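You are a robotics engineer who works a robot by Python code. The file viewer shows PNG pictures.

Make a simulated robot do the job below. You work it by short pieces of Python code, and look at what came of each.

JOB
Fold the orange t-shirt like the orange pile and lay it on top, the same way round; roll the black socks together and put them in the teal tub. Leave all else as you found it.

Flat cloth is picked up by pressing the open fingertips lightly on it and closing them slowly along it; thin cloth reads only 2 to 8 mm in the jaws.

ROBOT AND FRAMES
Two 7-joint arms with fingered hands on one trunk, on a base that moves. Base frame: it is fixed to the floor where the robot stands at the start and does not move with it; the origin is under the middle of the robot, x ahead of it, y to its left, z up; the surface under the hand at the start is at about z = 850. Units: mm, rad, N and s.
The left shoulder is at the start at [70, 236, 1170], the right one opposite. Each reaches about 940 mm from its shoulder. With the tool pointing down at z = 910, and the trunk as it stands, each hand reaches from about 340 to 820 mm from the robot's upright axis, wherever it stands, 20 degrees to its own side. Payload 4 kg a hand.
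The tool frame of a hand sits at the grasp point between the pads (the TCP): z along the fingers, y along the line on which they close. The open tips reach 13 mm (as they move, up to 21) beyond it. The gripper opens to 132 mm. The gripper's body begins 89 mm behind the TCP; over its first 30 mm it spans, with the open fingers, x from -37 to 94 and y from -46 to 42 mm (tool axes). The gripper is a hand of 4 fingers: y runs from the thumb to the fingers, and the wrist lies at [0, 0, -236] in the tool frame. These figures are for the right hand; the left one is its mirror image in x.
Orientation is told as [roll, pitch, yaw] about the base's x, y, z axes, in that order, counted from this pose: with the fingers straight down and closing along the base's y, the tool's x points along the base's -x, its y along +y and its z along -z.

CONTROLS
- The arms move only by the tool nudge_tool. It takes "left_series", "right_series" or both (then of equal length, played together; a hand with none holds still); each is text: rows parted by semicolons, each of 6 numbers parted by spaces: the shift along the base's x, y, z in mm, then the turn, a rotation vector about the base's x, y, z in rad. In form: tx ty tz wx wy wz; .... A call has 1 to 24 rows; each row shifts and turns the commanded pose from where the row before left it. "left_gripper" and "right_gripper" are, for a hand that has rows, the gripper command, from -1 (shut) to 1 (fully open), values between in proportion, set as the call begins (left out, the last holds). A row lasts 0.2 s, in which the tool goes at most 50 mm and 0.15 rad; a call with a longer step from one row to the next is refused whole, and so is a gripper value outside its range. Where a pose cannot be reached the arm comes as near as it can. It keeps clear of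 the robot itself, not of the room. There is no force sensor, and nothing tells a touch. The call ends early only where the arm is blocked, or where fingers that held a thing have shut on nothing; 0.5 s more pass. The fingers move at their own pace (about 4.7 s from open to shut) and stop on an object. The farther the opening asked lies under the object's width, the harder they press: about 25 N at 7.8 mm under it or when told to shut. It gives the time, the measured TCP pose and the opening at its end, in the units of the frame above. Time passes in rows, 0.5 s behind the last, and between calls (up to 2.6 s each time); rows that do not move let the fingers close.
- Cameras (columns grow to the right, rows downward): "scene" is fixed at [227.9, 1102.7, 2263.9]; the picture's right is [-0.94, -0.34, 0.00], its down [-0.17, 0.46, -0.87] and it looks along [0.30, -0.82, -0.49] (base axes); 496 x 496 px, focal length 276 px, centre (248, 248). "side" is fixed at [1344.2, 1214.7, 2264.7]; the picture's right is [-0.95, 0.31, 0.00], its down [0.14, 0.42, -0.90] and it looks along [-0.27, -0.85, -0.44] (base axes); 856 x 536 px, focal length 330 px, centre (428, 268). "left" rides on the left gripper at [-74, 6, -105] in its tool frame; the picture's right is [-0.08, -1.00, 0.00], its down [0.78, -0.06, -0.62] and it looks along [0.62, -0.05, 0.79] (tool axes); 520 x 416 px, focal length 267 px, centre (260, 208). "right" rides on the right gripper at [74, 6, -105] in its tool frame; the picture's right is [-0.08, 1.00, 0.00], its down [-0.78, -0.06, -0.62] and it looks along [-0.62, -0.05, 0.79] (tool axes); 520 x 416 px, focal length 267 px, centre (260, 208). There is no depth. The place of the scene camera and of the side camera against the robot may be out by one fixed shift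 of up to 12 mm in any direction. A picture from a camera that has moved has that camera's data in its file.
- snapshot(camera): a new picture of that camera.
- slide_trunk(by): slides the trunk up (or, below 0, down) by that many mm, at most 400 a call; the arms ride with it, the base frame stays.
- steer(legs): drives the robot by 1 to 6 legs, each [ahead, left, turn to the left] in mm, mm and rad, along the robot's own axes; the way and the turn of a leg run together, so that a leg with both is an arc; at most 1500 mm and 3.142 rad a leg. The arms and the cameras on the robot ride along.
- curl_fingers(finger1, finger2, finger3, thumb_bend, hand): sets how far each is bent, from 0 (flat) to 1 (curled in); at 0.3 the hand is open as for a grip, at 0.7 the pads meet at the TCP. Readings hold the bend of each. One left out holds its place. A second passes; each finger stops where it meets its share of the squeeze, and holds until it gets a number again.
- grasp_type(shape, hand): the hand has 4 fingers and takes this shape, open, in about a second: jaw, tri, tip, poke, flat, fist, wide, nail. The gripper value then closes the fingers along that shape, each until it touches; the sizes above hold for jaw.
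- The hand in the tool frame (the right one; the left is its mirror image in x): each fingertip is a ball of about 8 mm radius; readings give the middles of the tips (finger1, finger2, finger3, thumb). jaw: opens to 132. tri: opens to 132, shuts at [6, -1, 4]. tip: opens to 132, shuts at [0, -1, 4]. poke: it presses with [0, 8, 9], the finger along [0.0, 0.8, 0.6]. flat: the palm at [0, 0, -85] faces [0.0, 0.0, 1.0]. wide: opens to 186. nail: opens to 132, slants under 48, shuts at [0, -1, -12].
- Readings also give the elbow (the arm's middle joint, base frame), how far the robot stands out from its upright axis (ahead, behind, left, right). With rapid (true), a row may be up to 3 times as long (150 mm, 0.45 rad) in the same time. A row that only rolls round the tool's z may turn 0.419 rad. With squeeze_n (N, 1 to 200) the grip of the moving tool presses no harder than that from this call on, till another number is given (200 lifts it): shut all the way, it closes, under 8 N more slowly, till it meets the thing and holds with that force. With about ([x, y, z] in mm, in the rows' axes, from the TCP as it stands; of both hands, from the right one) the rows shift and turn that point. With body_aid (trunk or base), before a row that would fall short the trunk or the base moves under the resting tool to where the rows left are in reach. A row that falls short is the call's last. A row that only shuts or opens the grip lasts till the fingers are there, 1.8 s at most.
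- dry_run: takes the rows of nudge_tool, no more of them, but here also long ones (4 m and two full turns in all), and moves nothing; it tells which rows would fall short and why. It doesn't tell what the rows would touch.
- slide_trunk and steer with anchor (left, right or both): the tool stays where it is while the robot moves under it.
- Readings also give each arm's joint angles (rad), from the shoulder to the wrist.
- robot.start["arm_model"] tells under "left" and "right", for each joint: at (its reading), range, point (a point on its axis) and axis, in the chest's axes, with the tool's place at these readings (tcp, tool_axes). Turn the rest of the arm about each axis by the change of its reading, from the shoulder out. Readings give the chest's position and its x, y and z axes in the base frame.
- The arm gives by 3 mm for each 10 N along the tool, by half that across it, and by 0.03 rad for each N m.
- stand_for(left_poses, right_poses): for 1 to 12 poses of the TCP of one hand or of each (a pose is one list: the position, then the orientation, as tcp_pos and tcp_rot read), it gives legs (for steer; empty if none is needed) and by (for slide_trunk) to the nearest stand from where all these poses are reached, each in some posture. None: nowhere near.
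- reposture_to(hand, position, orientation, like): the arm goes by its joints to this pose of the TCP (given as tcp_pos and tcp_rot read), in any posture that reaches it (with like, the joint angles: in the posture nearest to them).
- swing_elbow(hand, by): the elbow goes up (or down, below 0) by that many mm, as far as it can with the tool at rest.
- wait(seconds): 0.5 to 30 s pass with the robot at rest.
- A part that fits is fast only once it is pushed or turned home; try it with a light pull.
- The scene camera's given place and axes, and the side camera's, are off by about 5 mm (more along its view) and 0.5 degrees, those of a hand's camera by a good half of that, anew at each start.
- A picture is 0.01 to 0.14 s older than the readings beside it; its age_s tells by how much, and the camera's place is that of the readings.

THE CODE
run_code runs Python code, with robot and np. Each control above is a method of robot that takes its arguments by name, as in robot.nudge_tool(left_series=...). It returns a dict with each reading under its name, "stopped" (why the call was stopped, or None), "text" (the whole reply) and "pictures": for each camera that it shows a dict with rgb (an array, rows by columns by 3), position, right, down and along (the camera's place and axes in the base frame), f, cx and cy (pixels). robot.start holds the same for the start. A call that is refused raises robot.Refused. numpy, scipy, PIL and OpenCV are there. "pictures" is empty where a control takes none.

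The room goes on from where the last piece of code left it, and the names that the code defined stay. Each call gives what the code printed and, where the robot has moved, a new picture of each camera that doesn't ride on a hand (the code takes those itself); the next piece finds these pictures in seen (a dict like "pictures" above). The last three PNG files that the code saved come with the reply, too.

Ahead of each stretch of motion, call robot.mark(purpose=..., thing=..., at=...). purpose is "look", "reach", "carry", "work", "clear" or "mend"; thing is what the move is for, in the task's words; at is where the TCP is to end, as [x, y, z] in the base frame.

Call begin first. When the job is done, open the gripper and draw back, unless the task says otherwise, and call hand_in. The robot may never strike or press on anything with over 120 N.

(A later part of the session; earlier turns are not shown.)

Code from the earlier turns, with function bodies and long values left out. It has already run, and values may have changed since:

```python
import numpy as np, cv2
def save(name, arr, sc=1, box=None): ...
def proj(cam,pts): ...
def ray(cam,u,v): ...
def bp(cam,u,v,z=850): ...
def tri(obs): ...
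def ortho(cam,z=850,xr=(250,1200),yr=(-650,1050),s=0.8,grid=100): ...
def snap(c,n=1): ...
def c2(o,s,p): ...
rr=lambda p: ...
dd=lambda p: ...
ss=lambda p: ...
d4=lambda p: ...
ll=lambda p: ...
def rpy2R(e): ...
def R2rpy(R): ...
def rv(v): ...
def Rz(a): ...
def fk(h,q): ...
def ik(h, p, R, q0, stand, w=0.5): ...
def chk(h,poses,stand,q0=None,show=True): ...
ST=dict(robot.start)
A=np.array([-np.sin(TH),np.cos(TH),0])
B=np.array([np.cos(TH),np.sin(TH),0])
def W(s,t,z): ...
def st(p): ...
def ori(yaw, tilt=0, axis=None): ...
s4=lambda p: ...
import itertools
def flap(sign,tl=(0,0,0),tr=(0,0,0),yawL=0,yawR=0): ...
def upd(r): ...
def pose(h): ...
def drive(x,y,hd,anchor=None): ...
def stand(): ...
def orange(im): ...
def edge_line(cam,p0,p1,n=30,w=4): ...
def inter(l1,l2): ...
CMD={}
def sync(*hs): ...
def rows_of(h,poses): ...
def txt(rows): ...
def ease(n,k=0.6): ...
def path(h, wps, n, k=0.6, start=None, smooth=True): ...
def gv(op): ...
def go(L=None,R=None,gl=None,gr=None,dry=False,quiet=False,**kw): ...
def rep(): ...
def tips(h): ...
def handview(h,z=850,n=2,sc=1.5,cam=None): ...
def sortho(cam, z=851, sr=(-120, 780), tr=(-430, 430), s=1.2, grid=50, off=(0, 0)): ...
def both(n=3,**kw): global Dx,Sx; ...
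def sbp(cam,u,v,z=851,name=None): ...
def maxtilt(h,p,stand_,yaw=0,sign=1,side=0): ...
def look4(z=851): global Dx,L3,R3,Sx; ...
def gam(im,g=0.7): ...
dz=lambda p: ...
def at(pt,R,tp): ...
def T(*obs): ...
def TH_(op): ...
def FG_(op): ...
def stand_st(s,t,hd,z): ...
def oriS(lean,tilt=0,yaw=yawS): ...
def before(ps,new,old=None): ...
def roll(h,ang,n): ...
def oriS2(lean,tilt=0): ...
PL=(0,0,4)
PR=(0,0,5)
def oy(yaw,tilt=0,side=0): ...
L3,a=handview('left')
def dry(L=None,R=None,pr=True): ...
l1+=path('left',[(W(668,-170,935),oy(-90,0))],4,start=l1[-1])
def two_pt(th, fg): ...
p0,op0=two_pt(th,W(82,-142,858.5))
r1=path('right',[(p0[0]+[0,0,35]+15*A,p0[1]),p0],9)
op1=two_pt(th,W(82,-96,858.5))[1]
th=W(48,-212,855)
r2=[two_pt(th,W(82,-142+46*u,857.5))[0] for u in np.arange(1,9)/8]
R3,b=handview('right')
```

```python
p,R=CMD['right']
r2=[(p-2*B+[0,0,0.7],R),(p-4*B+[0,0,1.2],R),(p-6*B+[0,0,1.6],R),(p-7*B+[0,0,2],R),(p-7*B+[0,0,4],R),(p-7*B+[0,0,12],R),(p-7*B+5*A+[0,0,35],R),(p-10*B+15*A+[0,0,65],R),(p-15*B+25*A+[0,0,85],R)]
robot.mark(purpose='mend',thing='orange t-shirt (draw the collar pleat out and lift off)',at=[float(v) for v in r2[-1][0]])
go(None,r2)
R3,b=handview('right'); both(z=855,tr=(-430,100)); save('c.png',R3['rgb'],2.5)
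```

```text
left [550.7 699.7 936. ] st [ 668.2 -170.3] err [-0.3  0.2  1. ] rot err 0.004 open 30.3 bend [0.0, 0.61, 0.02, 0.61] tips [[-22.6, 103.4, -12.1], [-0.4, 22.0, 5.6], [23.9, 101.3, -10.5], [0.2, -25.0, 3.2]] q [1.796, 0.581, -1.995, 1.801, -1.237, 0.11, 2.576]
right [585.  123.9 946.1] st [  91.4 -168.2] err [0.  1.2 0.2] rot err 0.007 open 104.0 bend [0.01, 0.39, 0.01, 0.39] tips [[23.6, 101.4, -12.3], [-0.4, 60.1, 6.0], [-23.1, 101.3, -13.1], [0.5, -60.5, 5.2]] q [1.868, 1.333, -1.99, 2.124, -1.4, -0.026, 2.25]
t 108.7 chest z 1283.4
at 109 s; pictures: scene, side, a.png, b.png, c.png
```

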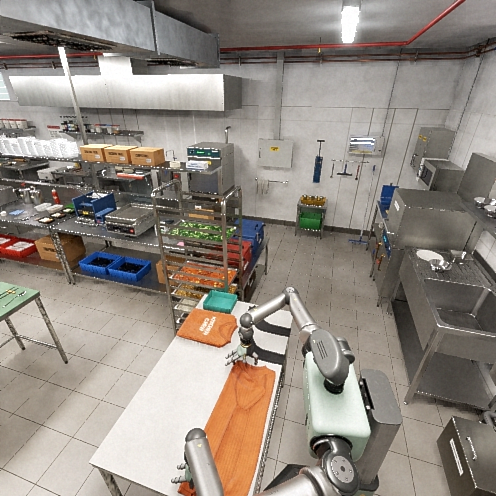

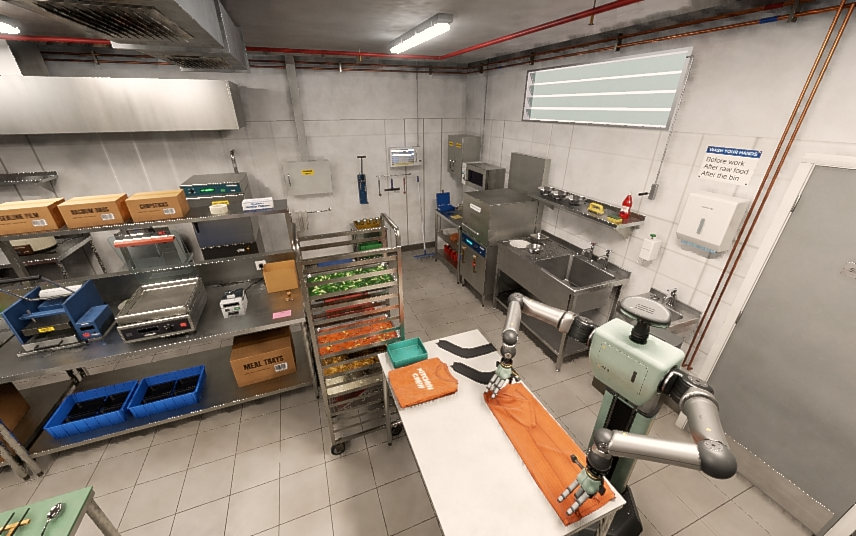

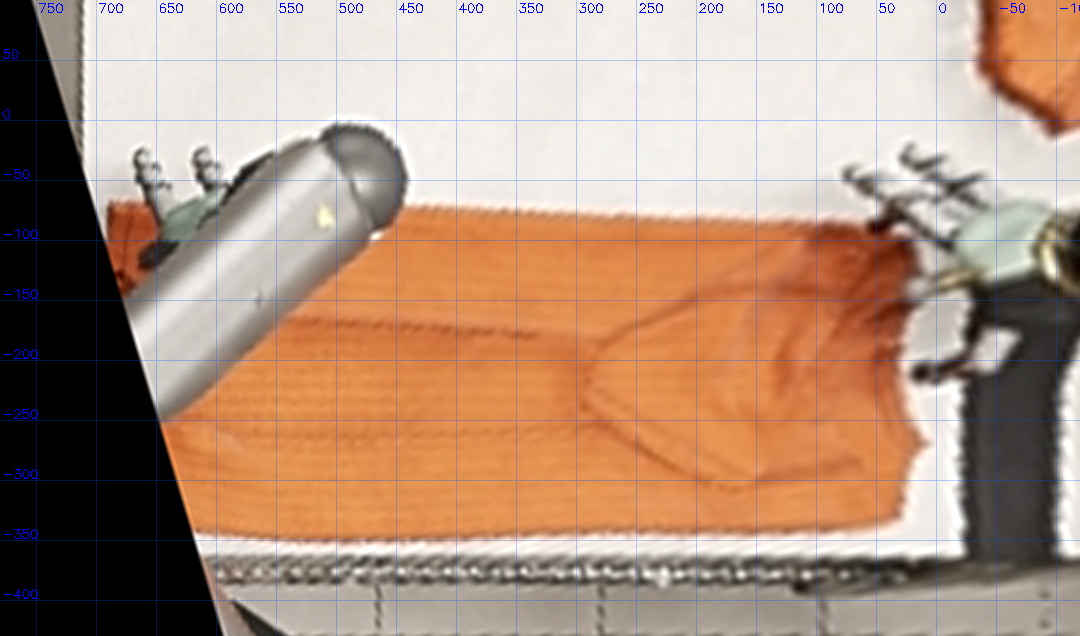

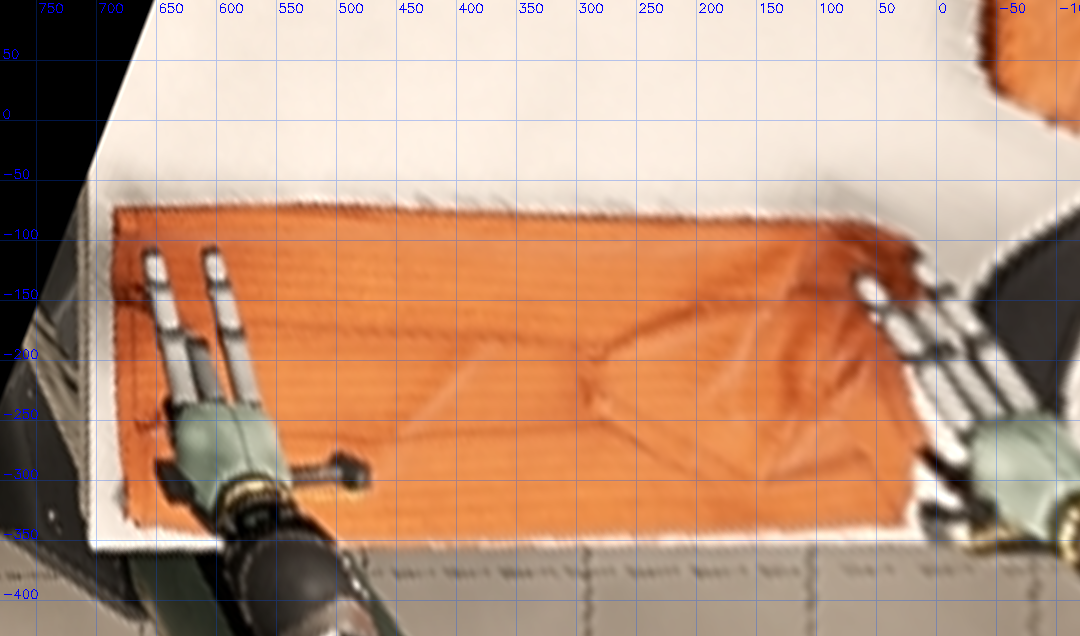

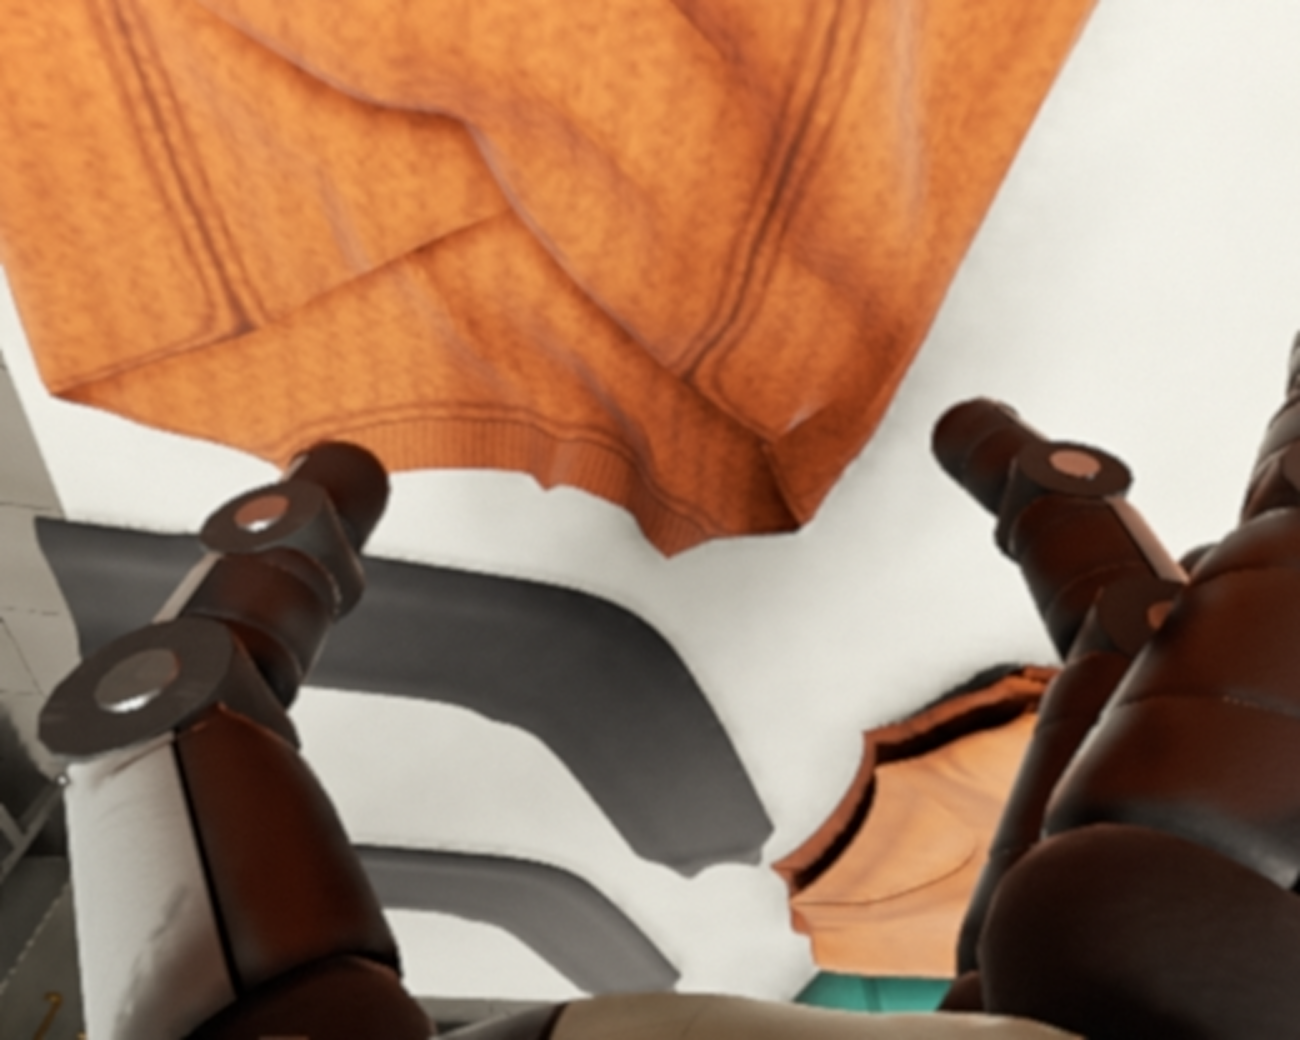

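```python
for n,p in {'neck far':(670,555),'corner':(800,530),'kink':(770,445),'seam':(690,378),'fold1':(870,440),'fold2':(930,330),'near corner':(50,395),'collar mid':(470,468)}.items():
    print(n,sbp(R3,p[0]/2.5,p[1]/2.5,853),sbp(R3,p[0]/2.5,p[1]/2.5,866))
def os_(yaw,side=0,tilt=0): return oy(yaw,tilt,side)
def hf(t):
    a=[(W(680,t,862),os_(0,20)),(W(720,t,853),os_(0,20)),(W(560,t,1020),os_(0,0)),(W(390,t,1180),os_(0,-10))]
    b=[(W(390,t,1180),os_(0,-10)),(W(230,t,1040),os_(0,-25)),(W(80,t,885),os_(0,-35)),(W(60,t,865),os_(0,0))]
    return a,b
q0L=np.array([1.7,.9,-2.1,1.9,-1.1,-.1,-2.1]); q0R=np.array([1.7,.6,-2.1,2.2,-1.1,-.3,1.6])
res=[]
for s_,t_,hd,z in itertools.product([560,640,720],[-660,-740],[0,-20,-35],[1400,1455]):
    sd=stand_st(s_,t_,hd,z)
    res.append((s_,t_,hd,z,round(chk('left',hf(-105)[0],sd,q0L,False)[1]),round(chk('right',hf(-312)[0],sd,q0R,False)[1])))
for r_ in sorted(res,key=lambda r:r[4]+r[5])[:12]: print(r_)
```

```text
neck far [  -2.8 -137.2] [   8.  -140.4]
corner [ 18.9 -91. ] [ 28.3 -97.2]
kink [  53.  -114.4] [  60.1 -119.1]
seam [  72. -148.] [  78.  -150.5]
fold1 [ 61.7 -80.7] [ 68.3 -87.6]
fold2 [102.6 -78.5] [106.5 -85.5]
near corner [  25.8 -348. ] [  34.7 -337.4]
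collar mid [  23.3 -215.6] [  32.4 -213.7]
(720, -660, -35, 1400, 3, 73)
(640, -660, -20, 1400, 11, 76)
(720, -660, -20, 1455, 61, 27)
(720, -660, -20, 1400, 63, 35)
(560, -660, 0, 1400, 53, 59)
(640, -740, -35, 1455, 0, 113)
(640, -660, 0, 1455, 104, 13)
(560, -740, -20, 1455, 0, 118)
(640, -660, 0, 1400, 105, 13)
(560, -660, -35, 1455, 0, 122)
(560, -660, -20, 1455, 0, 125)
(720, -740, -20, 1400, 84, 44)
at 109 s; pictures: none, as the robot has not moved
```

```python
sd=stand_st(640,-660,-20,1420)
chk('left',hf(-105)[0],sd,q0L); chk('right',hf(-312)[0],sd,q0R)
sd=stand_st(760,-640,-40,1420)
chk('left',hf(-105)[0],sd,q0L); chk('right',hf(-312)[0],sd,q0R)
sd=stand_st(985,-210,-90,1400)
chk('left',hf(-105)[0],sd,np.array([1.7,.9,-2.1,1.9,-1.1,-.1,-.5])); chk('right',hf(-312)[0],sd,np.array([1.7,.9,-2.1,1.9,-1.1,-.1,-.5]))
```

```text
left [615. 715. 862.] err 0.0 0.000 1.29 0.84 -2.05 1.58 -0.58 -0.02 -2.10
left [613. 755. 853.] err 0.0 0.000 1.28 0.91 -2.08 1.58 -0.54 0.01 -2.17
left [ 622.  595. 1020.] err 0.0 0.000 1.65 0.37 -1.99 1.55 -1.19 0.09 -1.62
left [ 631.  426. 1180.] err 3.8 0.032 1.99 -0.37 -2.40 0.87 -1.21 0.91 -1.63
right [409. 704. 862.] err 16.5 0.188 1.02 -0.37 -1.89 1.18 -1.44 -0.52 1.29
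right [406. 743. 853.] err 3.1 0.018 0.30 -0.37 -1.32 1.09 0.04 -1.79 -0.65
right [ 415.  584. 1020.] err 17.3 0.149 0.02 -0.02 -0.78 2.09 -0.00 -1.98 -1.14
right [ 425.  414. 1180.] err 66.9 0.478 -0.09 -0.16 -0.23 2.48 0.00 -1.98 -1.70
left [615. 715. 862.] err 0.0 0.000 1.27 1.04 -2.11 1.78 -0.46 -0.21 -1.87
left [613. 755. 853.] err 0.0 0.000 1.25 1.13 -2.14 1.80 -0.41 -0.19 -1.95
left [ 622.  595. 1020.] err 0.0 0.000 1.68 0.57 -2.02 1.66 -1.17 0.06 -1.36
left [ 631.  426. 1180.] err 0.9 0.008 1.87 -0.29 -2.54 0.61 -1.41 1.01 -1.70
right [409. 704. 862.] err 13.0 0.152 1.01 -0.37 -1.95 1.28 -1.44 -0.61 1.05
right [406. 743. 853.] err 18.1 0.202 0.82 -0.37 -1.81 1.18 -1.44 -0.84 0.91
right [ 415.  584. 1020.] err 0.0 0.000 1.45 0.04 -1.73 1.80 -1.44 -0.15 1.06
right [ 425.  414. 1180.] err 0.0 0.000 1.80 0.48 -1.67 1.76 -1.44 0.35 0.61
left [615. 715. 862.] err 0.0 0.000 1.17 0.32 -2.17 2.15 -1.29 -1.04 0.33
left [613. 755. 853.] err 0.0 0.000 1.10 0.22 -2.23 2.16 -1.44 -1.11 0.58
left [ 622.  595. 1020.] err 0.0 0.000 1.50 0.52 -1.71 2.02 -1.44 -0.13 -0.07
left [ 631.  426. 1180.] err 0.0 0.000 1.97 0.13 -2.12 1.12 -1.44 0.71 -0.69
right [409. 704. 862.] err 0.0 0.000 1.17 0.31 -2.17 2.14 -1.29 -1.04 0.34
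right [406. 743. 853.] err 0.0 0.000 1.10 0.21 -2.24 2.16 -1.44 -1.10 0.59
right [ 415.  584. 1020.] err 0.0 0.000 1.50 0.51 -1.72 2.02 -1.44 -0.13 -0.07
right [ 425.  414. 1180.] err 0.0 0.000 1.97 0.13 -2.12 1.12 -1.44 0.71 -0.69
at 109 s; pictures: none, as the robot has not moved
```

```python
def ikbest(h,p,R,sd,seeds):
    best=None
    for q0 in seeds:
        q,e,er=ik(h,p,R,q0,sd,w=0.3); c=e+200*er
        if best is None or c<best[0]: best=(c,q)
        if c<1: break
    return best
for hd,t_ in [(0,-660),(-15,-670),(-30,-670),(-15,-720)]:
  for zc in (1430,):
    sd=stand_st(0,t_,hd,zc); print('hd',hd,t_,zc)
    for z,side in [(858,20),(862,0),(1050,0),(1125,-10),(1000,-20),(885,-30)]:
        row=''
        for sr in range(200,-451,-50):
            cl=ikbest('left',W(sr,-105,z),os_(0,side),sd,[q0L])[0]; cr=ikbest('right',W(sr,-312,z),os_(0,side),sd,[q0R])[0]
            row+='%5s'%((str(sr) if cl<2 and cr<2 else ('L' if cl>=2 else '')+('R' if cr>=2 else '')))
        print('  ',z,side,row)
```

```text
hd 0 -660 1430
   858 20     R    R    R   50    0  -50 -100 -150    L    L    L    L    L    L
   862 0   200  150  100   50    0  -50    L    L    L    L    L    L    L    L
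   1050 0     R  150  100   50    0  -50 -100    L    L    L    L    L    L    L
   1125 -10   200  150  100   50    0  -50    L    L    L    L    L    L   LR    L
   1000 -20   200  150  100   50    0    L    L    L    L    L    L    L    L    L
   885 -30   200  150  100    L    L    L    L    L    L    L    L    L    L    L
hd -15 -670 1430
   858 20     R    R    R    R    R  -50 -100 -150 -200 -250    L    L    L    L
   862 0     R  150  100   50    0  -50 -100 -150    L    L    L    L    L    L
   1050 0     R    R  100   50    0  -50 -100 -150 -200 -250    L    L    L    L
   1125 -10     R  150  100   50    0  -50 -100 -150    L    L    L    L    L    L
   1000 -20   200  150  100   50    0  -50 -100    L    L    L    L    L    L    L
   885 -30   200  150  100   50    0    L    L    L    L    L    L    L    L    L
hd -30 -670 1430
   858 20     R    R    R    R    0    R    R -150 -200 -250 -300 -350    L    L
   862 0     R    R    R   50    0  -50 -100 -150 -200 -250    L    L    L    L
   1050 0     R    R    R    R    0  -50 -100 -150 -200 -250 -300 -350    L    L
   1125 -10     R    R    R   50    0  -50 -100 -150 -200 -250 -300    L    L    L
   1000 -20     R    R  100   50    0  -50 -100 -150 -200    L    L    L    L    L
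   885 -30     R  150  100   50    0  -50 -100    L    L    L    L    L    L    L
hd -15 -720 1430
   858 20     R    R    R   50    R  -50 -100 -150 -200    L    L    L    L    L
   862 0     R    R    R   50    0  -50 -100    L    L    L    L    L    L    L
   1050 0     R    R    R   50    0  -50 -100 -150 -200    L    L    L    L    L
   1125 -10     R  150  100   50    0  -50 -100 -150    L    L    L    L    L    L
   1000 -20   200  150  100   50    0  -50    L    L    L    L    L    L    L    L
   885 -30   200  150  100    L    L    L    L    L    L    L    L    L    L    L
at 109 s; pictures: none, as the robot has not moved
```

```python
Rr=oy(-72,10); F=(0,60,5.5)
r1=path('right',[at(W(52,-106,885),Rr,F),at(W(48,-104,859.5),Rr,F)],6)
r1+=path('right',[at(W(46,-80,859.5),Rr,F)],5,start=r1[-1])
r1+=path('right',[at(W(48,-80,880),Rr,F),(W(100,-170,960),oy(-60,0))],6,start=r1[-1])
if dry(None,r1):
    robot.mark(purpose='mend',thing='orange t-shirt (stroke the far shoulder and collar flat)',at=[float(v) for v in r1[10][0]])
    go(None,r1)
    R3,b=handview('right'); both(z=855,tr=(-430,100)); save('c.png',R3['rgb'],2.5)
```

```text
['every row is in reach']
left [551.4 699.8 935.7] st [ 668.3 -169.6] err [0.4 0.3 0.7] rot err 0.004 open 30.3 bend [0.0, 0.61, 0.02, 0.61] tips [[-22.6, 103.4, -12.1], [-0.4, 22.0, 5.6], [23.9, 101.3, -10.5], [0.2, -25.0, 3.2]] q [1.792, 0.579, -1.997, 1.798, -1.236, 0.108, 2.574]
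right [582.9 132.9 960.4] st [ 100.5 -169.8] err [0.2 0.5 0.4] rot err 0.006 open 102.9 bend [0.01, 0.38, 0.01, 0.39] tips [[23.6, 101.4, -12.3], [0.3, 59.8, 4.4], [-23.1, 101.3, -13.1], [0.5, -60.5, 5.2]] q [1.993, 1.276, -2.1, 2.126, -1.407, 0.037, 2.063]
t 112.7 chest z 1284.8
at 113 s; pictures: scene, side, a.png, b.png, c.png
```

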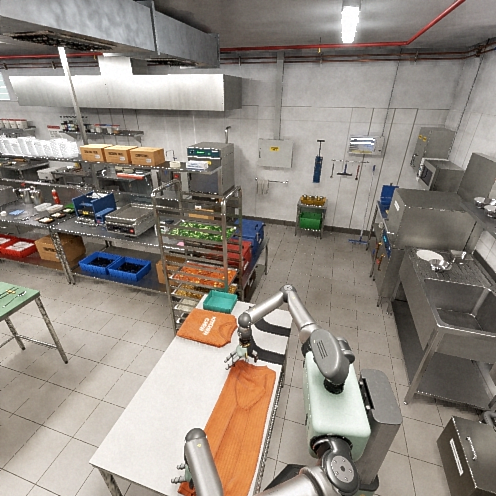

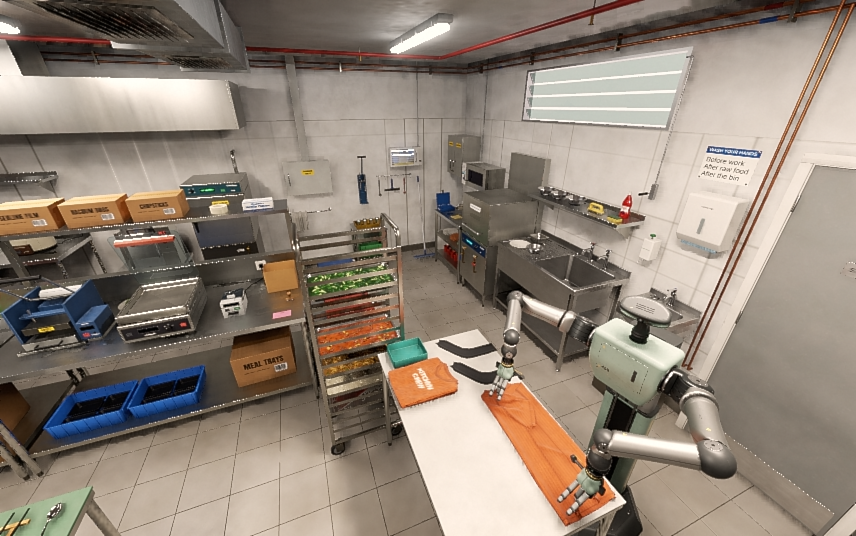

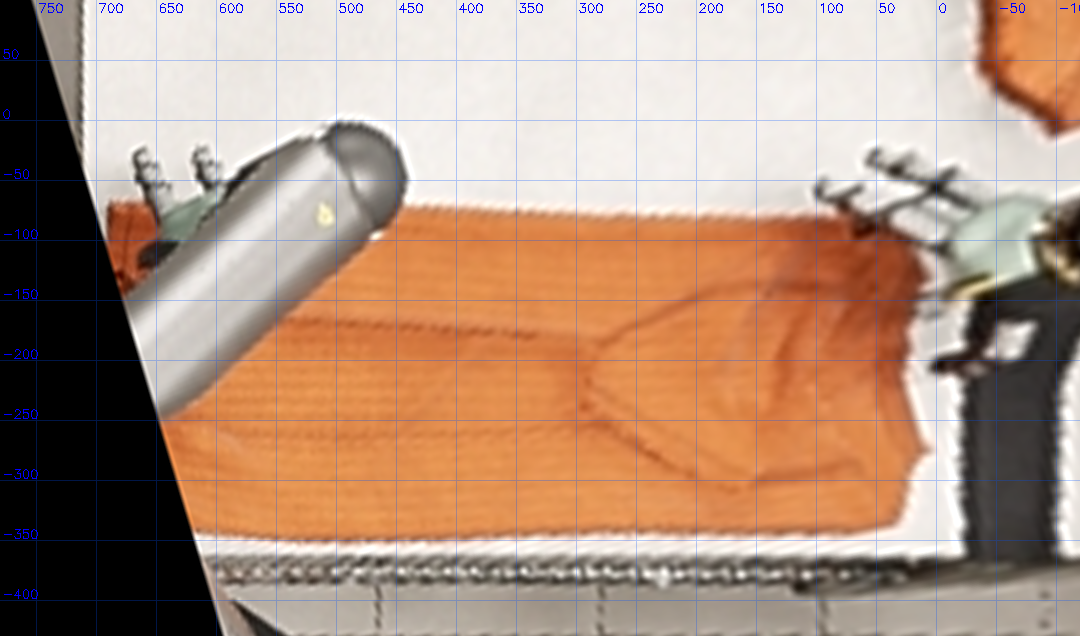

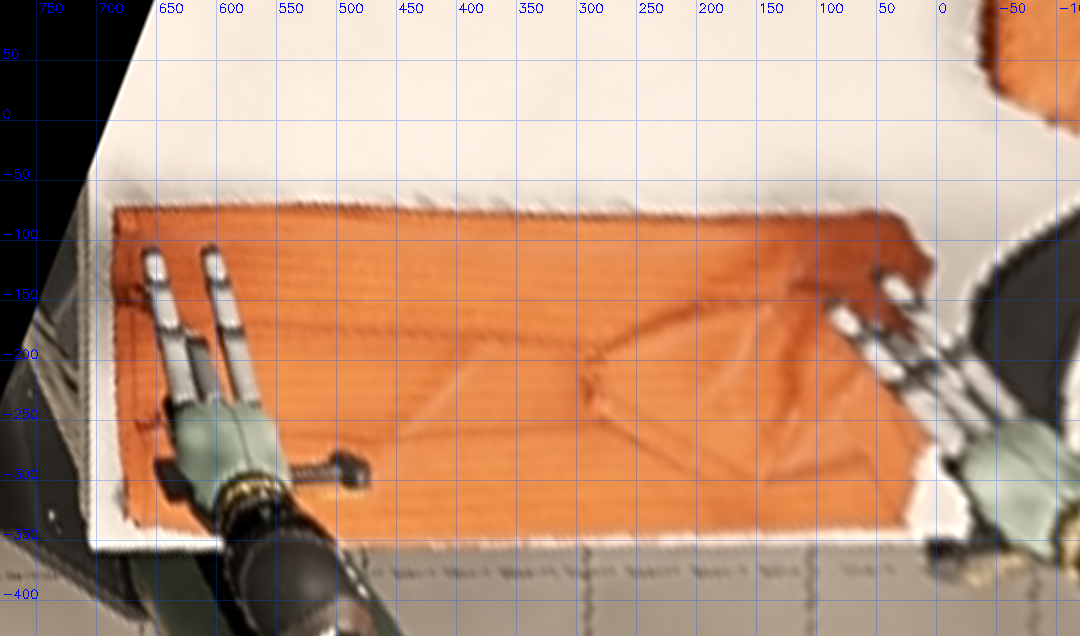

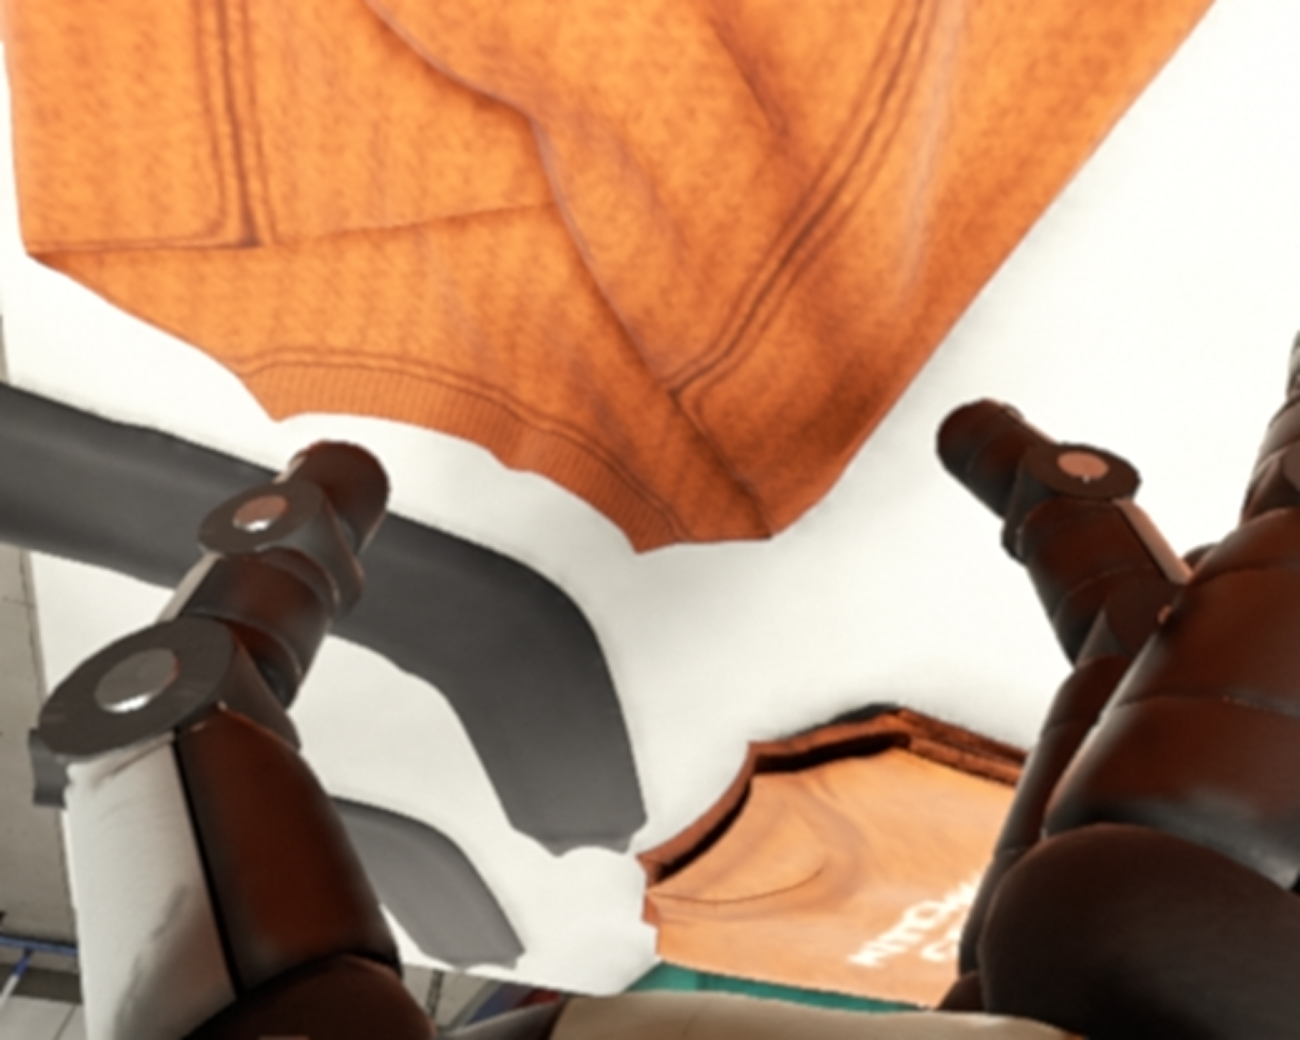

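```python
def hf1(t,yaw):
    return [(W(678,t,900),os_(yaw,25)),(W(680,t,848),os_(yaw,32)),(W(722,t,848),os_(yaw,32)),(W(710,t,862),os_(yaw,22)),(W(665,t,985),os_(yaw,8)),(W(600,t,1110),os_(yaw,0))]
q0L2=np.array([1.4,.8,-2.1,1.7,-.8,-.1,1.0])
res=[]
for s_,t_,hd,z in itertools.product([800,840,880],[-665],[-12,-20,-28],[1380,1430]):
    sd=stand_st(s_,t_,hd,z)
    res.append((s_,t_,hd,z,round(chk('left',hf1(-102,180),sd,q0L2,False)[1]),round(chk('right',hf1(-310,0),sd,q0R,False)[1])))
for r_ in sorted(res,key=lambda r:r[4]+r[5])[:12]: print(r_)
```

```text
(880, -665, -20, 1430, 0, 2)
(880, -665, -20, 1380, 0, 3)
(840, -665, -12, 1380, 5, 0)
(840, -665, -12, 1430, 5, 0)
(800, -665, -12, 1430, 0, 18)
(800, -665, -12, 1380, 0, 19)
(840, -665, -20, 1430, 0, 22)
(840, -665, -20, 1380, 0, 24)
(880, -665, -28, 1430, 0, 24)
(880, -665, -28, 1380, 0, 28)
(880, -665, -12, 1380, 30, 0)
(880, -665, -12, 1430, 31, 0)
at 113 s; pictures: none, as the robot has not moved
```

```python
sd=stand_st(860,-665,-16,1410)
print(chk('left',hf1(-102,180),sd,q0L2,False)[1],chk('right',hf1(-310,0),sd,q0R,False)[1])
robot.mark(purpose='reach',thing='orange t-shirt (both hem corners)',at=[float(v) for v in W(680,-102,850)])
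upd(robot.slide_trunk(by=float(1410-ST['chest position'][2])))
drive(*sd[:3]); sync(); rep(); print(ST['robot x, y, heading'],sd)
Lw=path('left',[(W(682,-102,905),os_(180,25))],16); Rw=path('right',[(W(670,-312,905),os_(0,25))],16)
if dry(Lw,Rw):
    go(Lw,Rw,42,42); look4(853)
```

```text
0.010392670375943262 0.5206511157763407
left [ 596.   911.3 1060.9] st [ 877.  -113.2] err [0. 0. 0.] rot err 0.000 open 30.3 bend [0.0, 0.61, 0.02, 0.61] tips [[-22.6, 103.4, -12.1], [-0.4, 22.0, 5.6], [23.9, 101.3, -10.5], [0.2, -25.0, 3.2]] q [1.798, 0.578, -2.002, 1.799, -1.232, 0.112, 2.576]
right [ 355.9  397.2 1084.5] st [ 377.1 -381.6] err [0. 0. 0.] rot err 0.000 open 102.9 bend [0.01, 0.38, 0.01, 0.39] tips [[23.6, 101.4, -12.3], [0.3, 59.8, 4.4], [-23.1, 101.3, -13.1], [0.5, -60.5, 5.2]] q [1.998, 1.278, -2.103, 2.128, -1.403, 0.038, 2.061]
t 117.9 chest z 1409.2
[49.2, 870.6, -0.24] (np.float64(46.03039752486177), np.float64(863.5377563760497), -0.2234021442552742, 1410)
['every row is in reach']
left [618.5 717.8 903.8] st [ 682.5 -101.6] err [ 0.4  0.6 -1.2] rot err 0.006 open 41.7 bend [0.0, 0.57, 0.02, 0.57] tips [[-22.6, 103.4, -12.1], [-0.1, 28.8, 4.8], [23.9, 101.3, -10.5], [-0.4, -30.4, 4.3]] q [1.459, 0.272, -2.149, 1.351, -0.518, 0.08, 1.44]
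right [408.5 693.8 905.5] st [ 670.3 -312.6] err [-0.6  0.3  0.5] rot err 0.006 open 42.8 bend [0.01, 0.57, 0.02, 0.57] tips [[23.3, 102.0, -11.0], [-0.6, 28.7, 5.0], [-23.7, 101.1, -10.4], [-0.4, -31.6, 2.4]] q [1.555, -0.166, -2.316, 1.74, -1.283, -0.124, 1.62]
t 122.3 chest z 1408.0
at 122 s; pictures: scene, side, a.png, b.png, c.png
```

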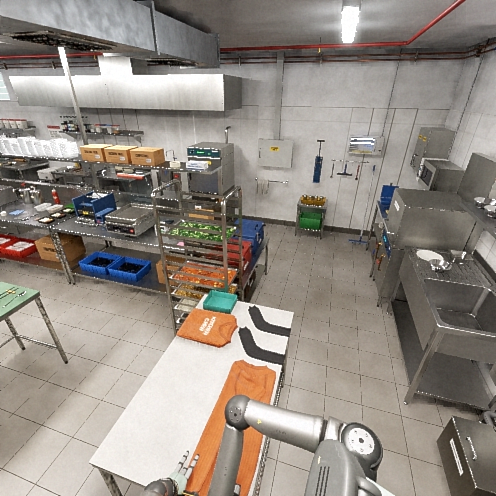

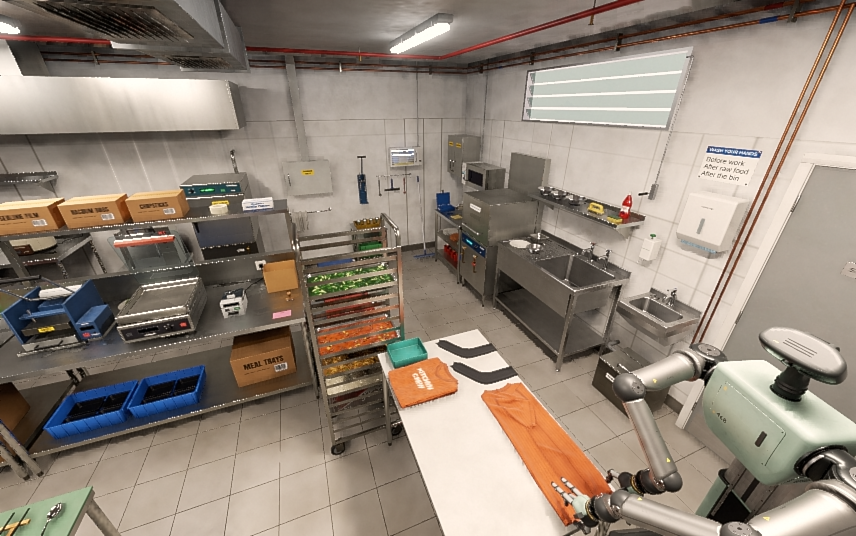

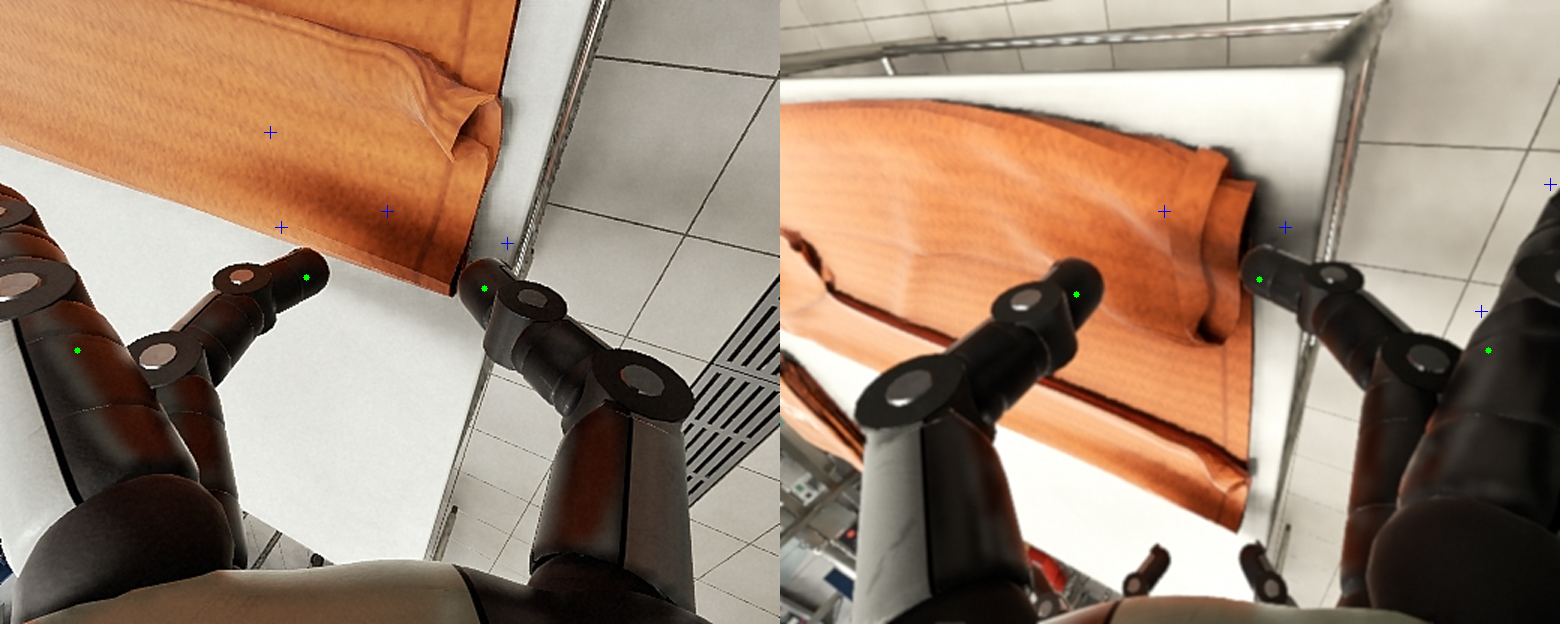

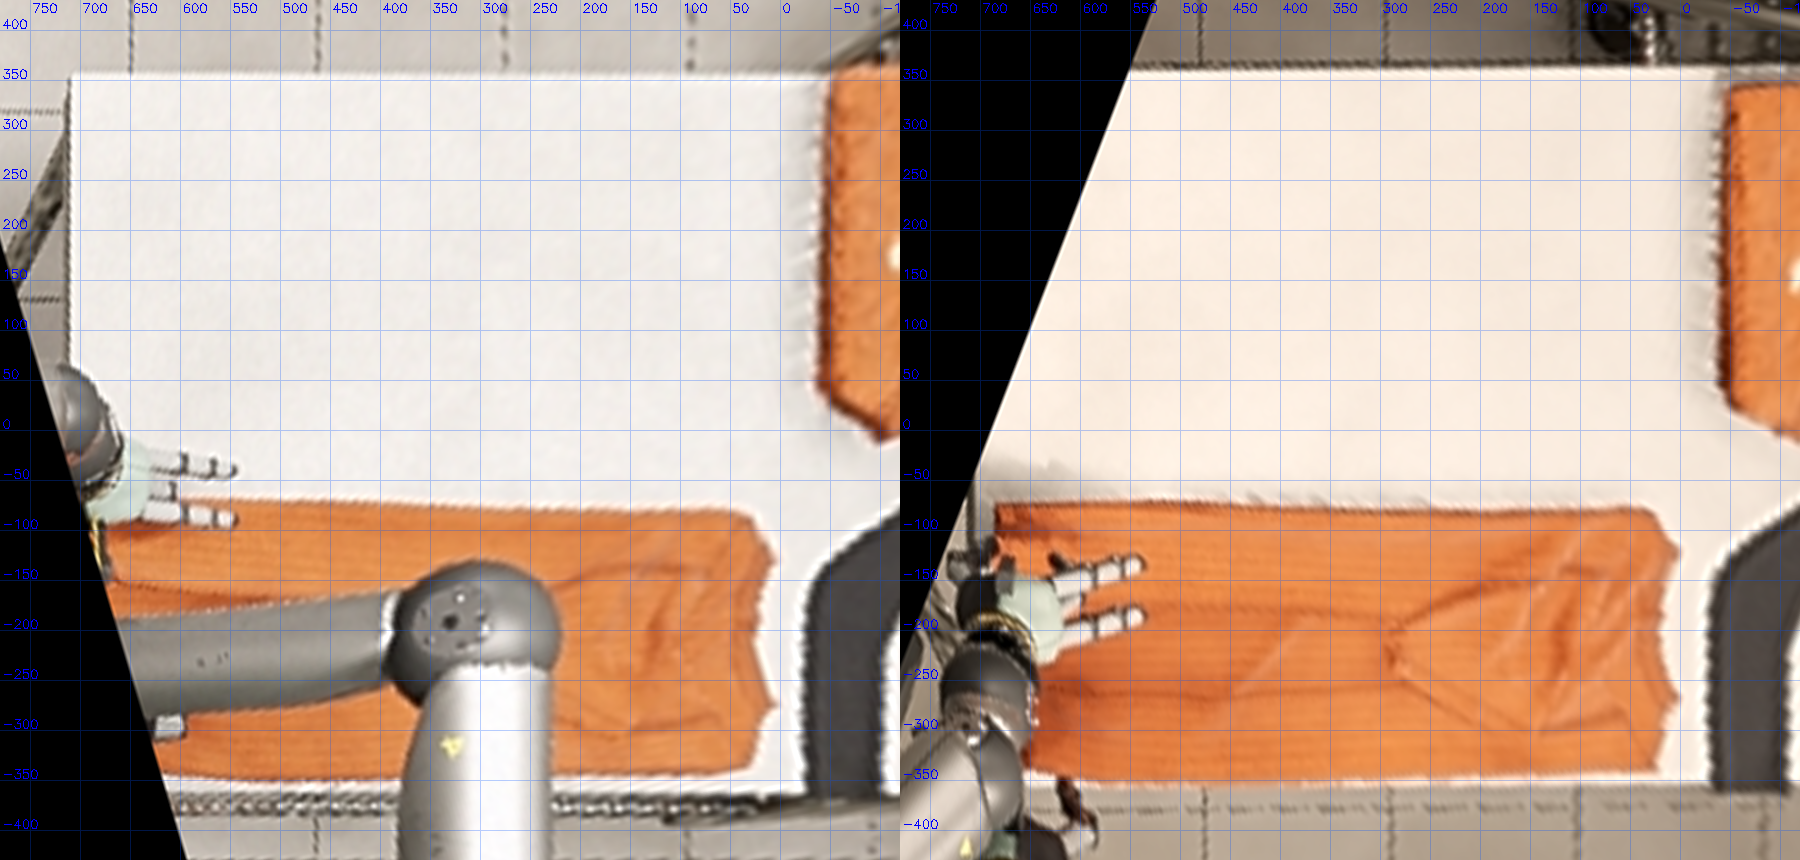

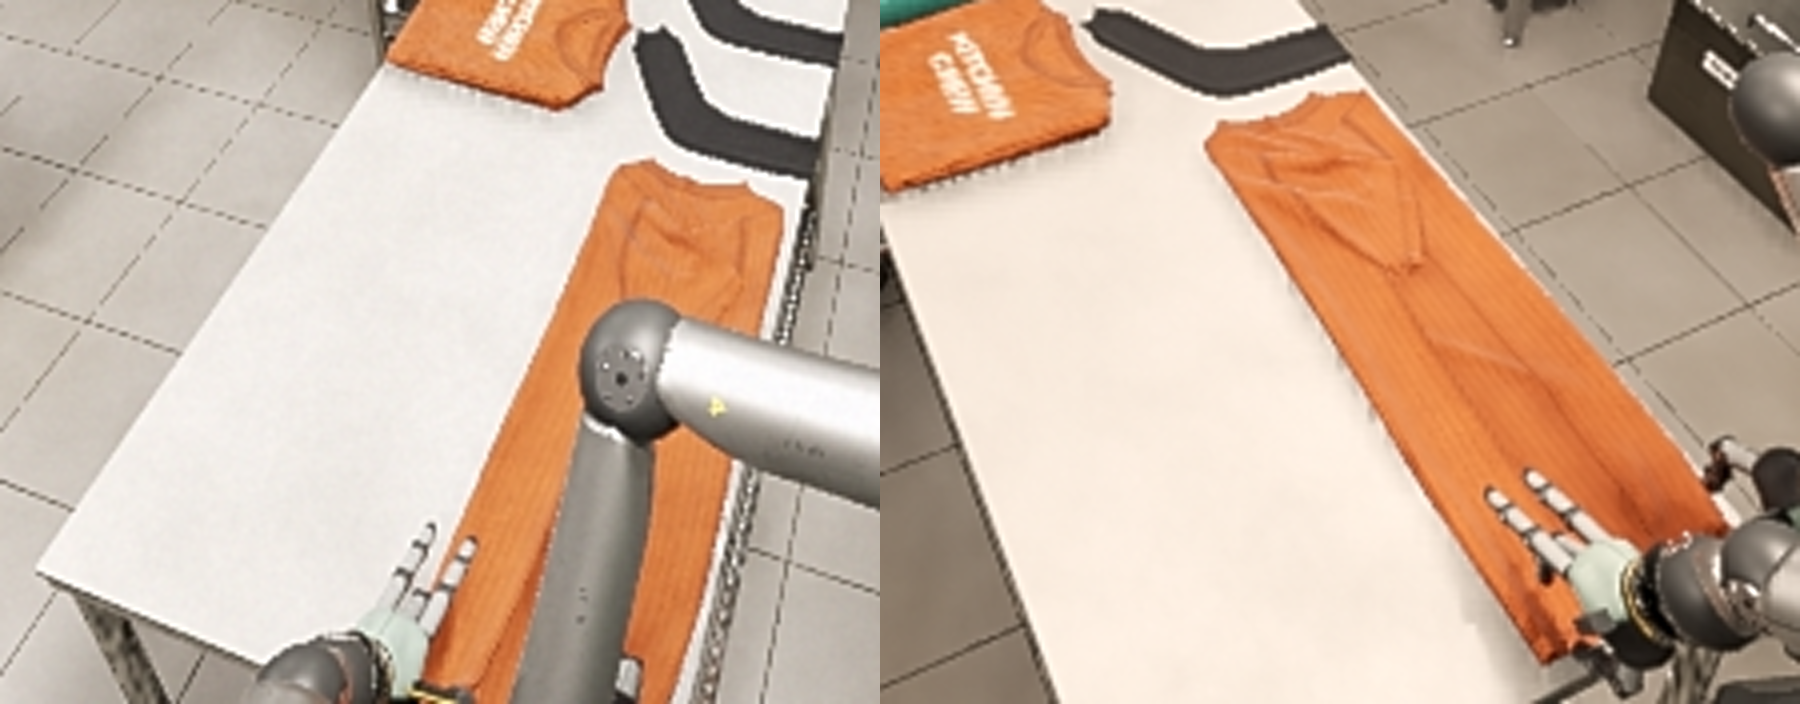

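```python
for n,p in {'far corner':(452,296),'hem mid':(483,190),'hem2':(520,0),'table edge':(520,240),'table edge2':(590,10)}.items(): print('L',n,sbp(L3,p[0]/1.5,p[1]/1.5,854 if 'table' not in n else 850))
for n,p in {'flap corner':(1226,155),'bottom corner':(1256,183),'bottom edge':(1243,235),'flap edge':(1203,235),'hem':(1253,330),'table corner':(1342,68),'table edge':(1312,230),'fold':(1130,132)}.items(): print('R',n,sbp(R3,(p[0]-780)/1.5,p[1]/1.5,854 if 'table' not in n else 850),sbp(R3,(p[0]-780)/1.5,p[1]/1.5,864))
save('a.png',snap('right',4)['rgb'],5,(180,50,400,260))
```

```text
L far corner [691.4 -72.4]
L hem mid [ 694.3 -122.3]
L hem2 [ 692.4 -178.2]
L table edge [ 712.3 -105.1]
L table edge2 [ 711.7 -177.6]
R flap corner [ 670.4 -339.7] [ 673.8 -343. ]
R bottom corner [ 682.2 -330.3] [ 684.8 -334.2]
R bottom edge [ 678.1 -308.4] [ 681.  -313.8]
R flap edge [ 660.5 -305.7] [ 664.6 -311.3]
R hem [ 684.9 -259.2] [ 687.3 -268.1]
R table corner [ 705.2 -366.2] [ 706.6 -368.1]
R table edge [ 704.  -312.5] [ 705.5 -319.5]
R fold [ 630.6 -346.1] [ 636.8 -348.9]
at 122 s; pictures: a.png
```

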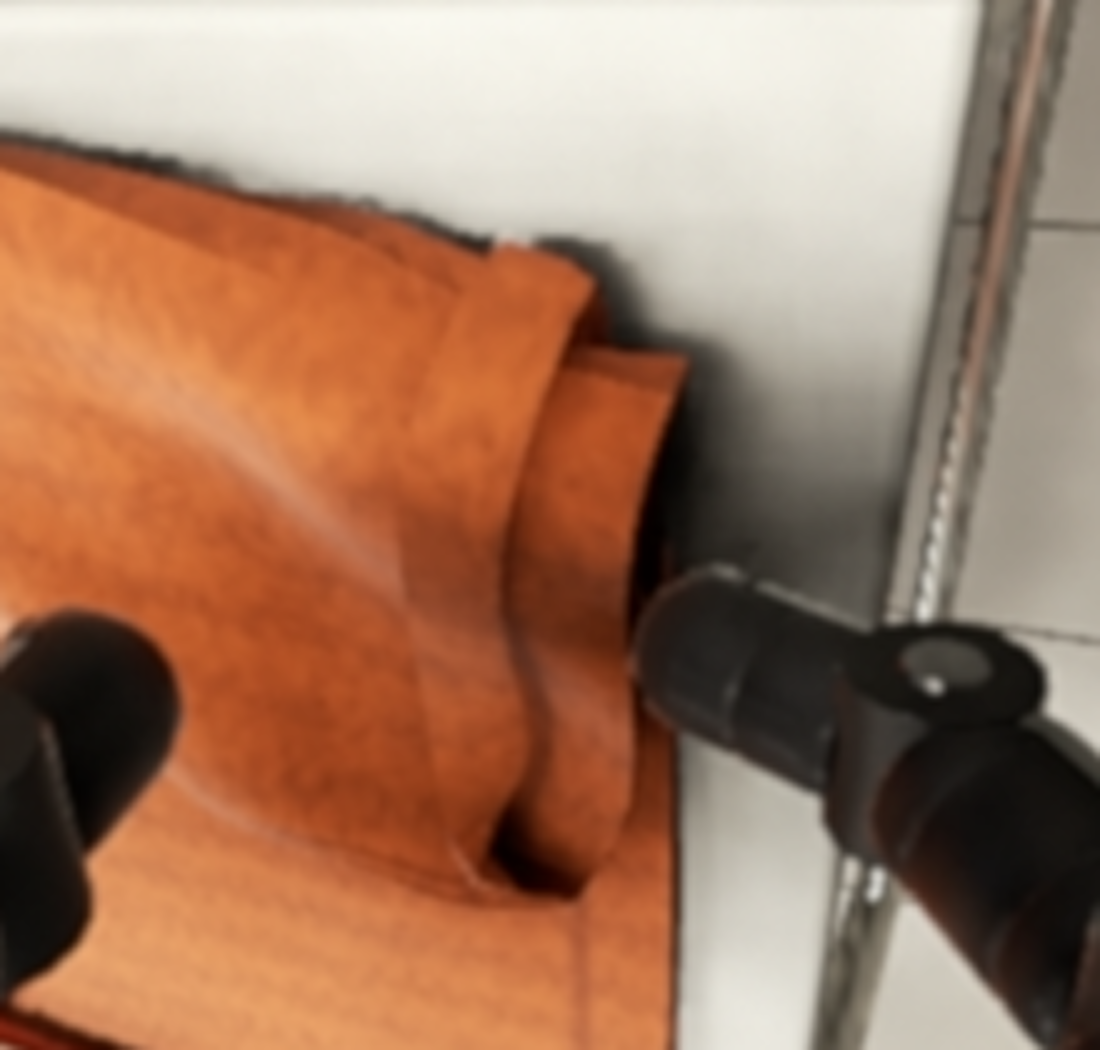

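```python
def hemL(u,op=42,side=None,dz=0): return at(W(661+44.5*u,-100,858+dz),os_(180,2+28*u if side is None else side),FG_(op))
def hemR(u,op=42,side=None,dz=0): return at(W(650+49*u,-313,858+dz),os_(0,2+28*u if side is None else side),TH_(op))
l1=path('left',[hemL(0,dz=18,side=8),hemL(0)],7)+[hemL(u) for u in ease(9,0.5)]
r1=path('right',[hemR(0,dz=18,side=8),hemR(0)],7)+[hemR(u) for u in ease(9,0.5)]
if dry(l1,r1):
    robot.mark(purpose='work',thing='orange t-shirt (slide the hem over the table end and take it)',at=[float(v) for v in l1[-1][0]])
    go(l1,r1); look4(853); print(tips('left')[[1,3]],tips('right')[[1,3]])
```

```text
['every row is in reach']
left [618.2 768.6 848.7] st [733.3 -99. ] err [0.9 0.6 0.9] rot err 0.009 open 41.5 bend [0.0, 0.57, 0.02, 0.57] tips [[-22.6, 103.4, -12.1], [-0.1, 28.8, 4.8], [23.9, 101.3, -10.5], [-0.4, -30.4, 4.3]] q [1.264, 0.426, -2.056, 1.306, -0.421, 0.075, 1.19]
right [404.2 750.8 847.9] st [ 727.4 -313.7] err [-0.7 -0.   1.7] rot err 0.007 open 42.2 bend [0.01, 0.57, 0.02, 0.57] tips [[23.3, 102.0, -11.0], [-0.6, 28.7, 5.0], [-23.7, 101.1, -10.4], [-0.4, -31.6, 2.4]] q [1.265, -0.346, -2.297, 1.337, -1.445, -0.197, 1.532]
t 126.0 chest z 1410.6
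[[619.4 741.3 859.1]
 [616.6 792.6 829.6]] [[403.5 773.  829.1]
 [406.3 722.4 861.8]]
at 126 s; pictures: scene, side, a.png, b.png, c.png
```

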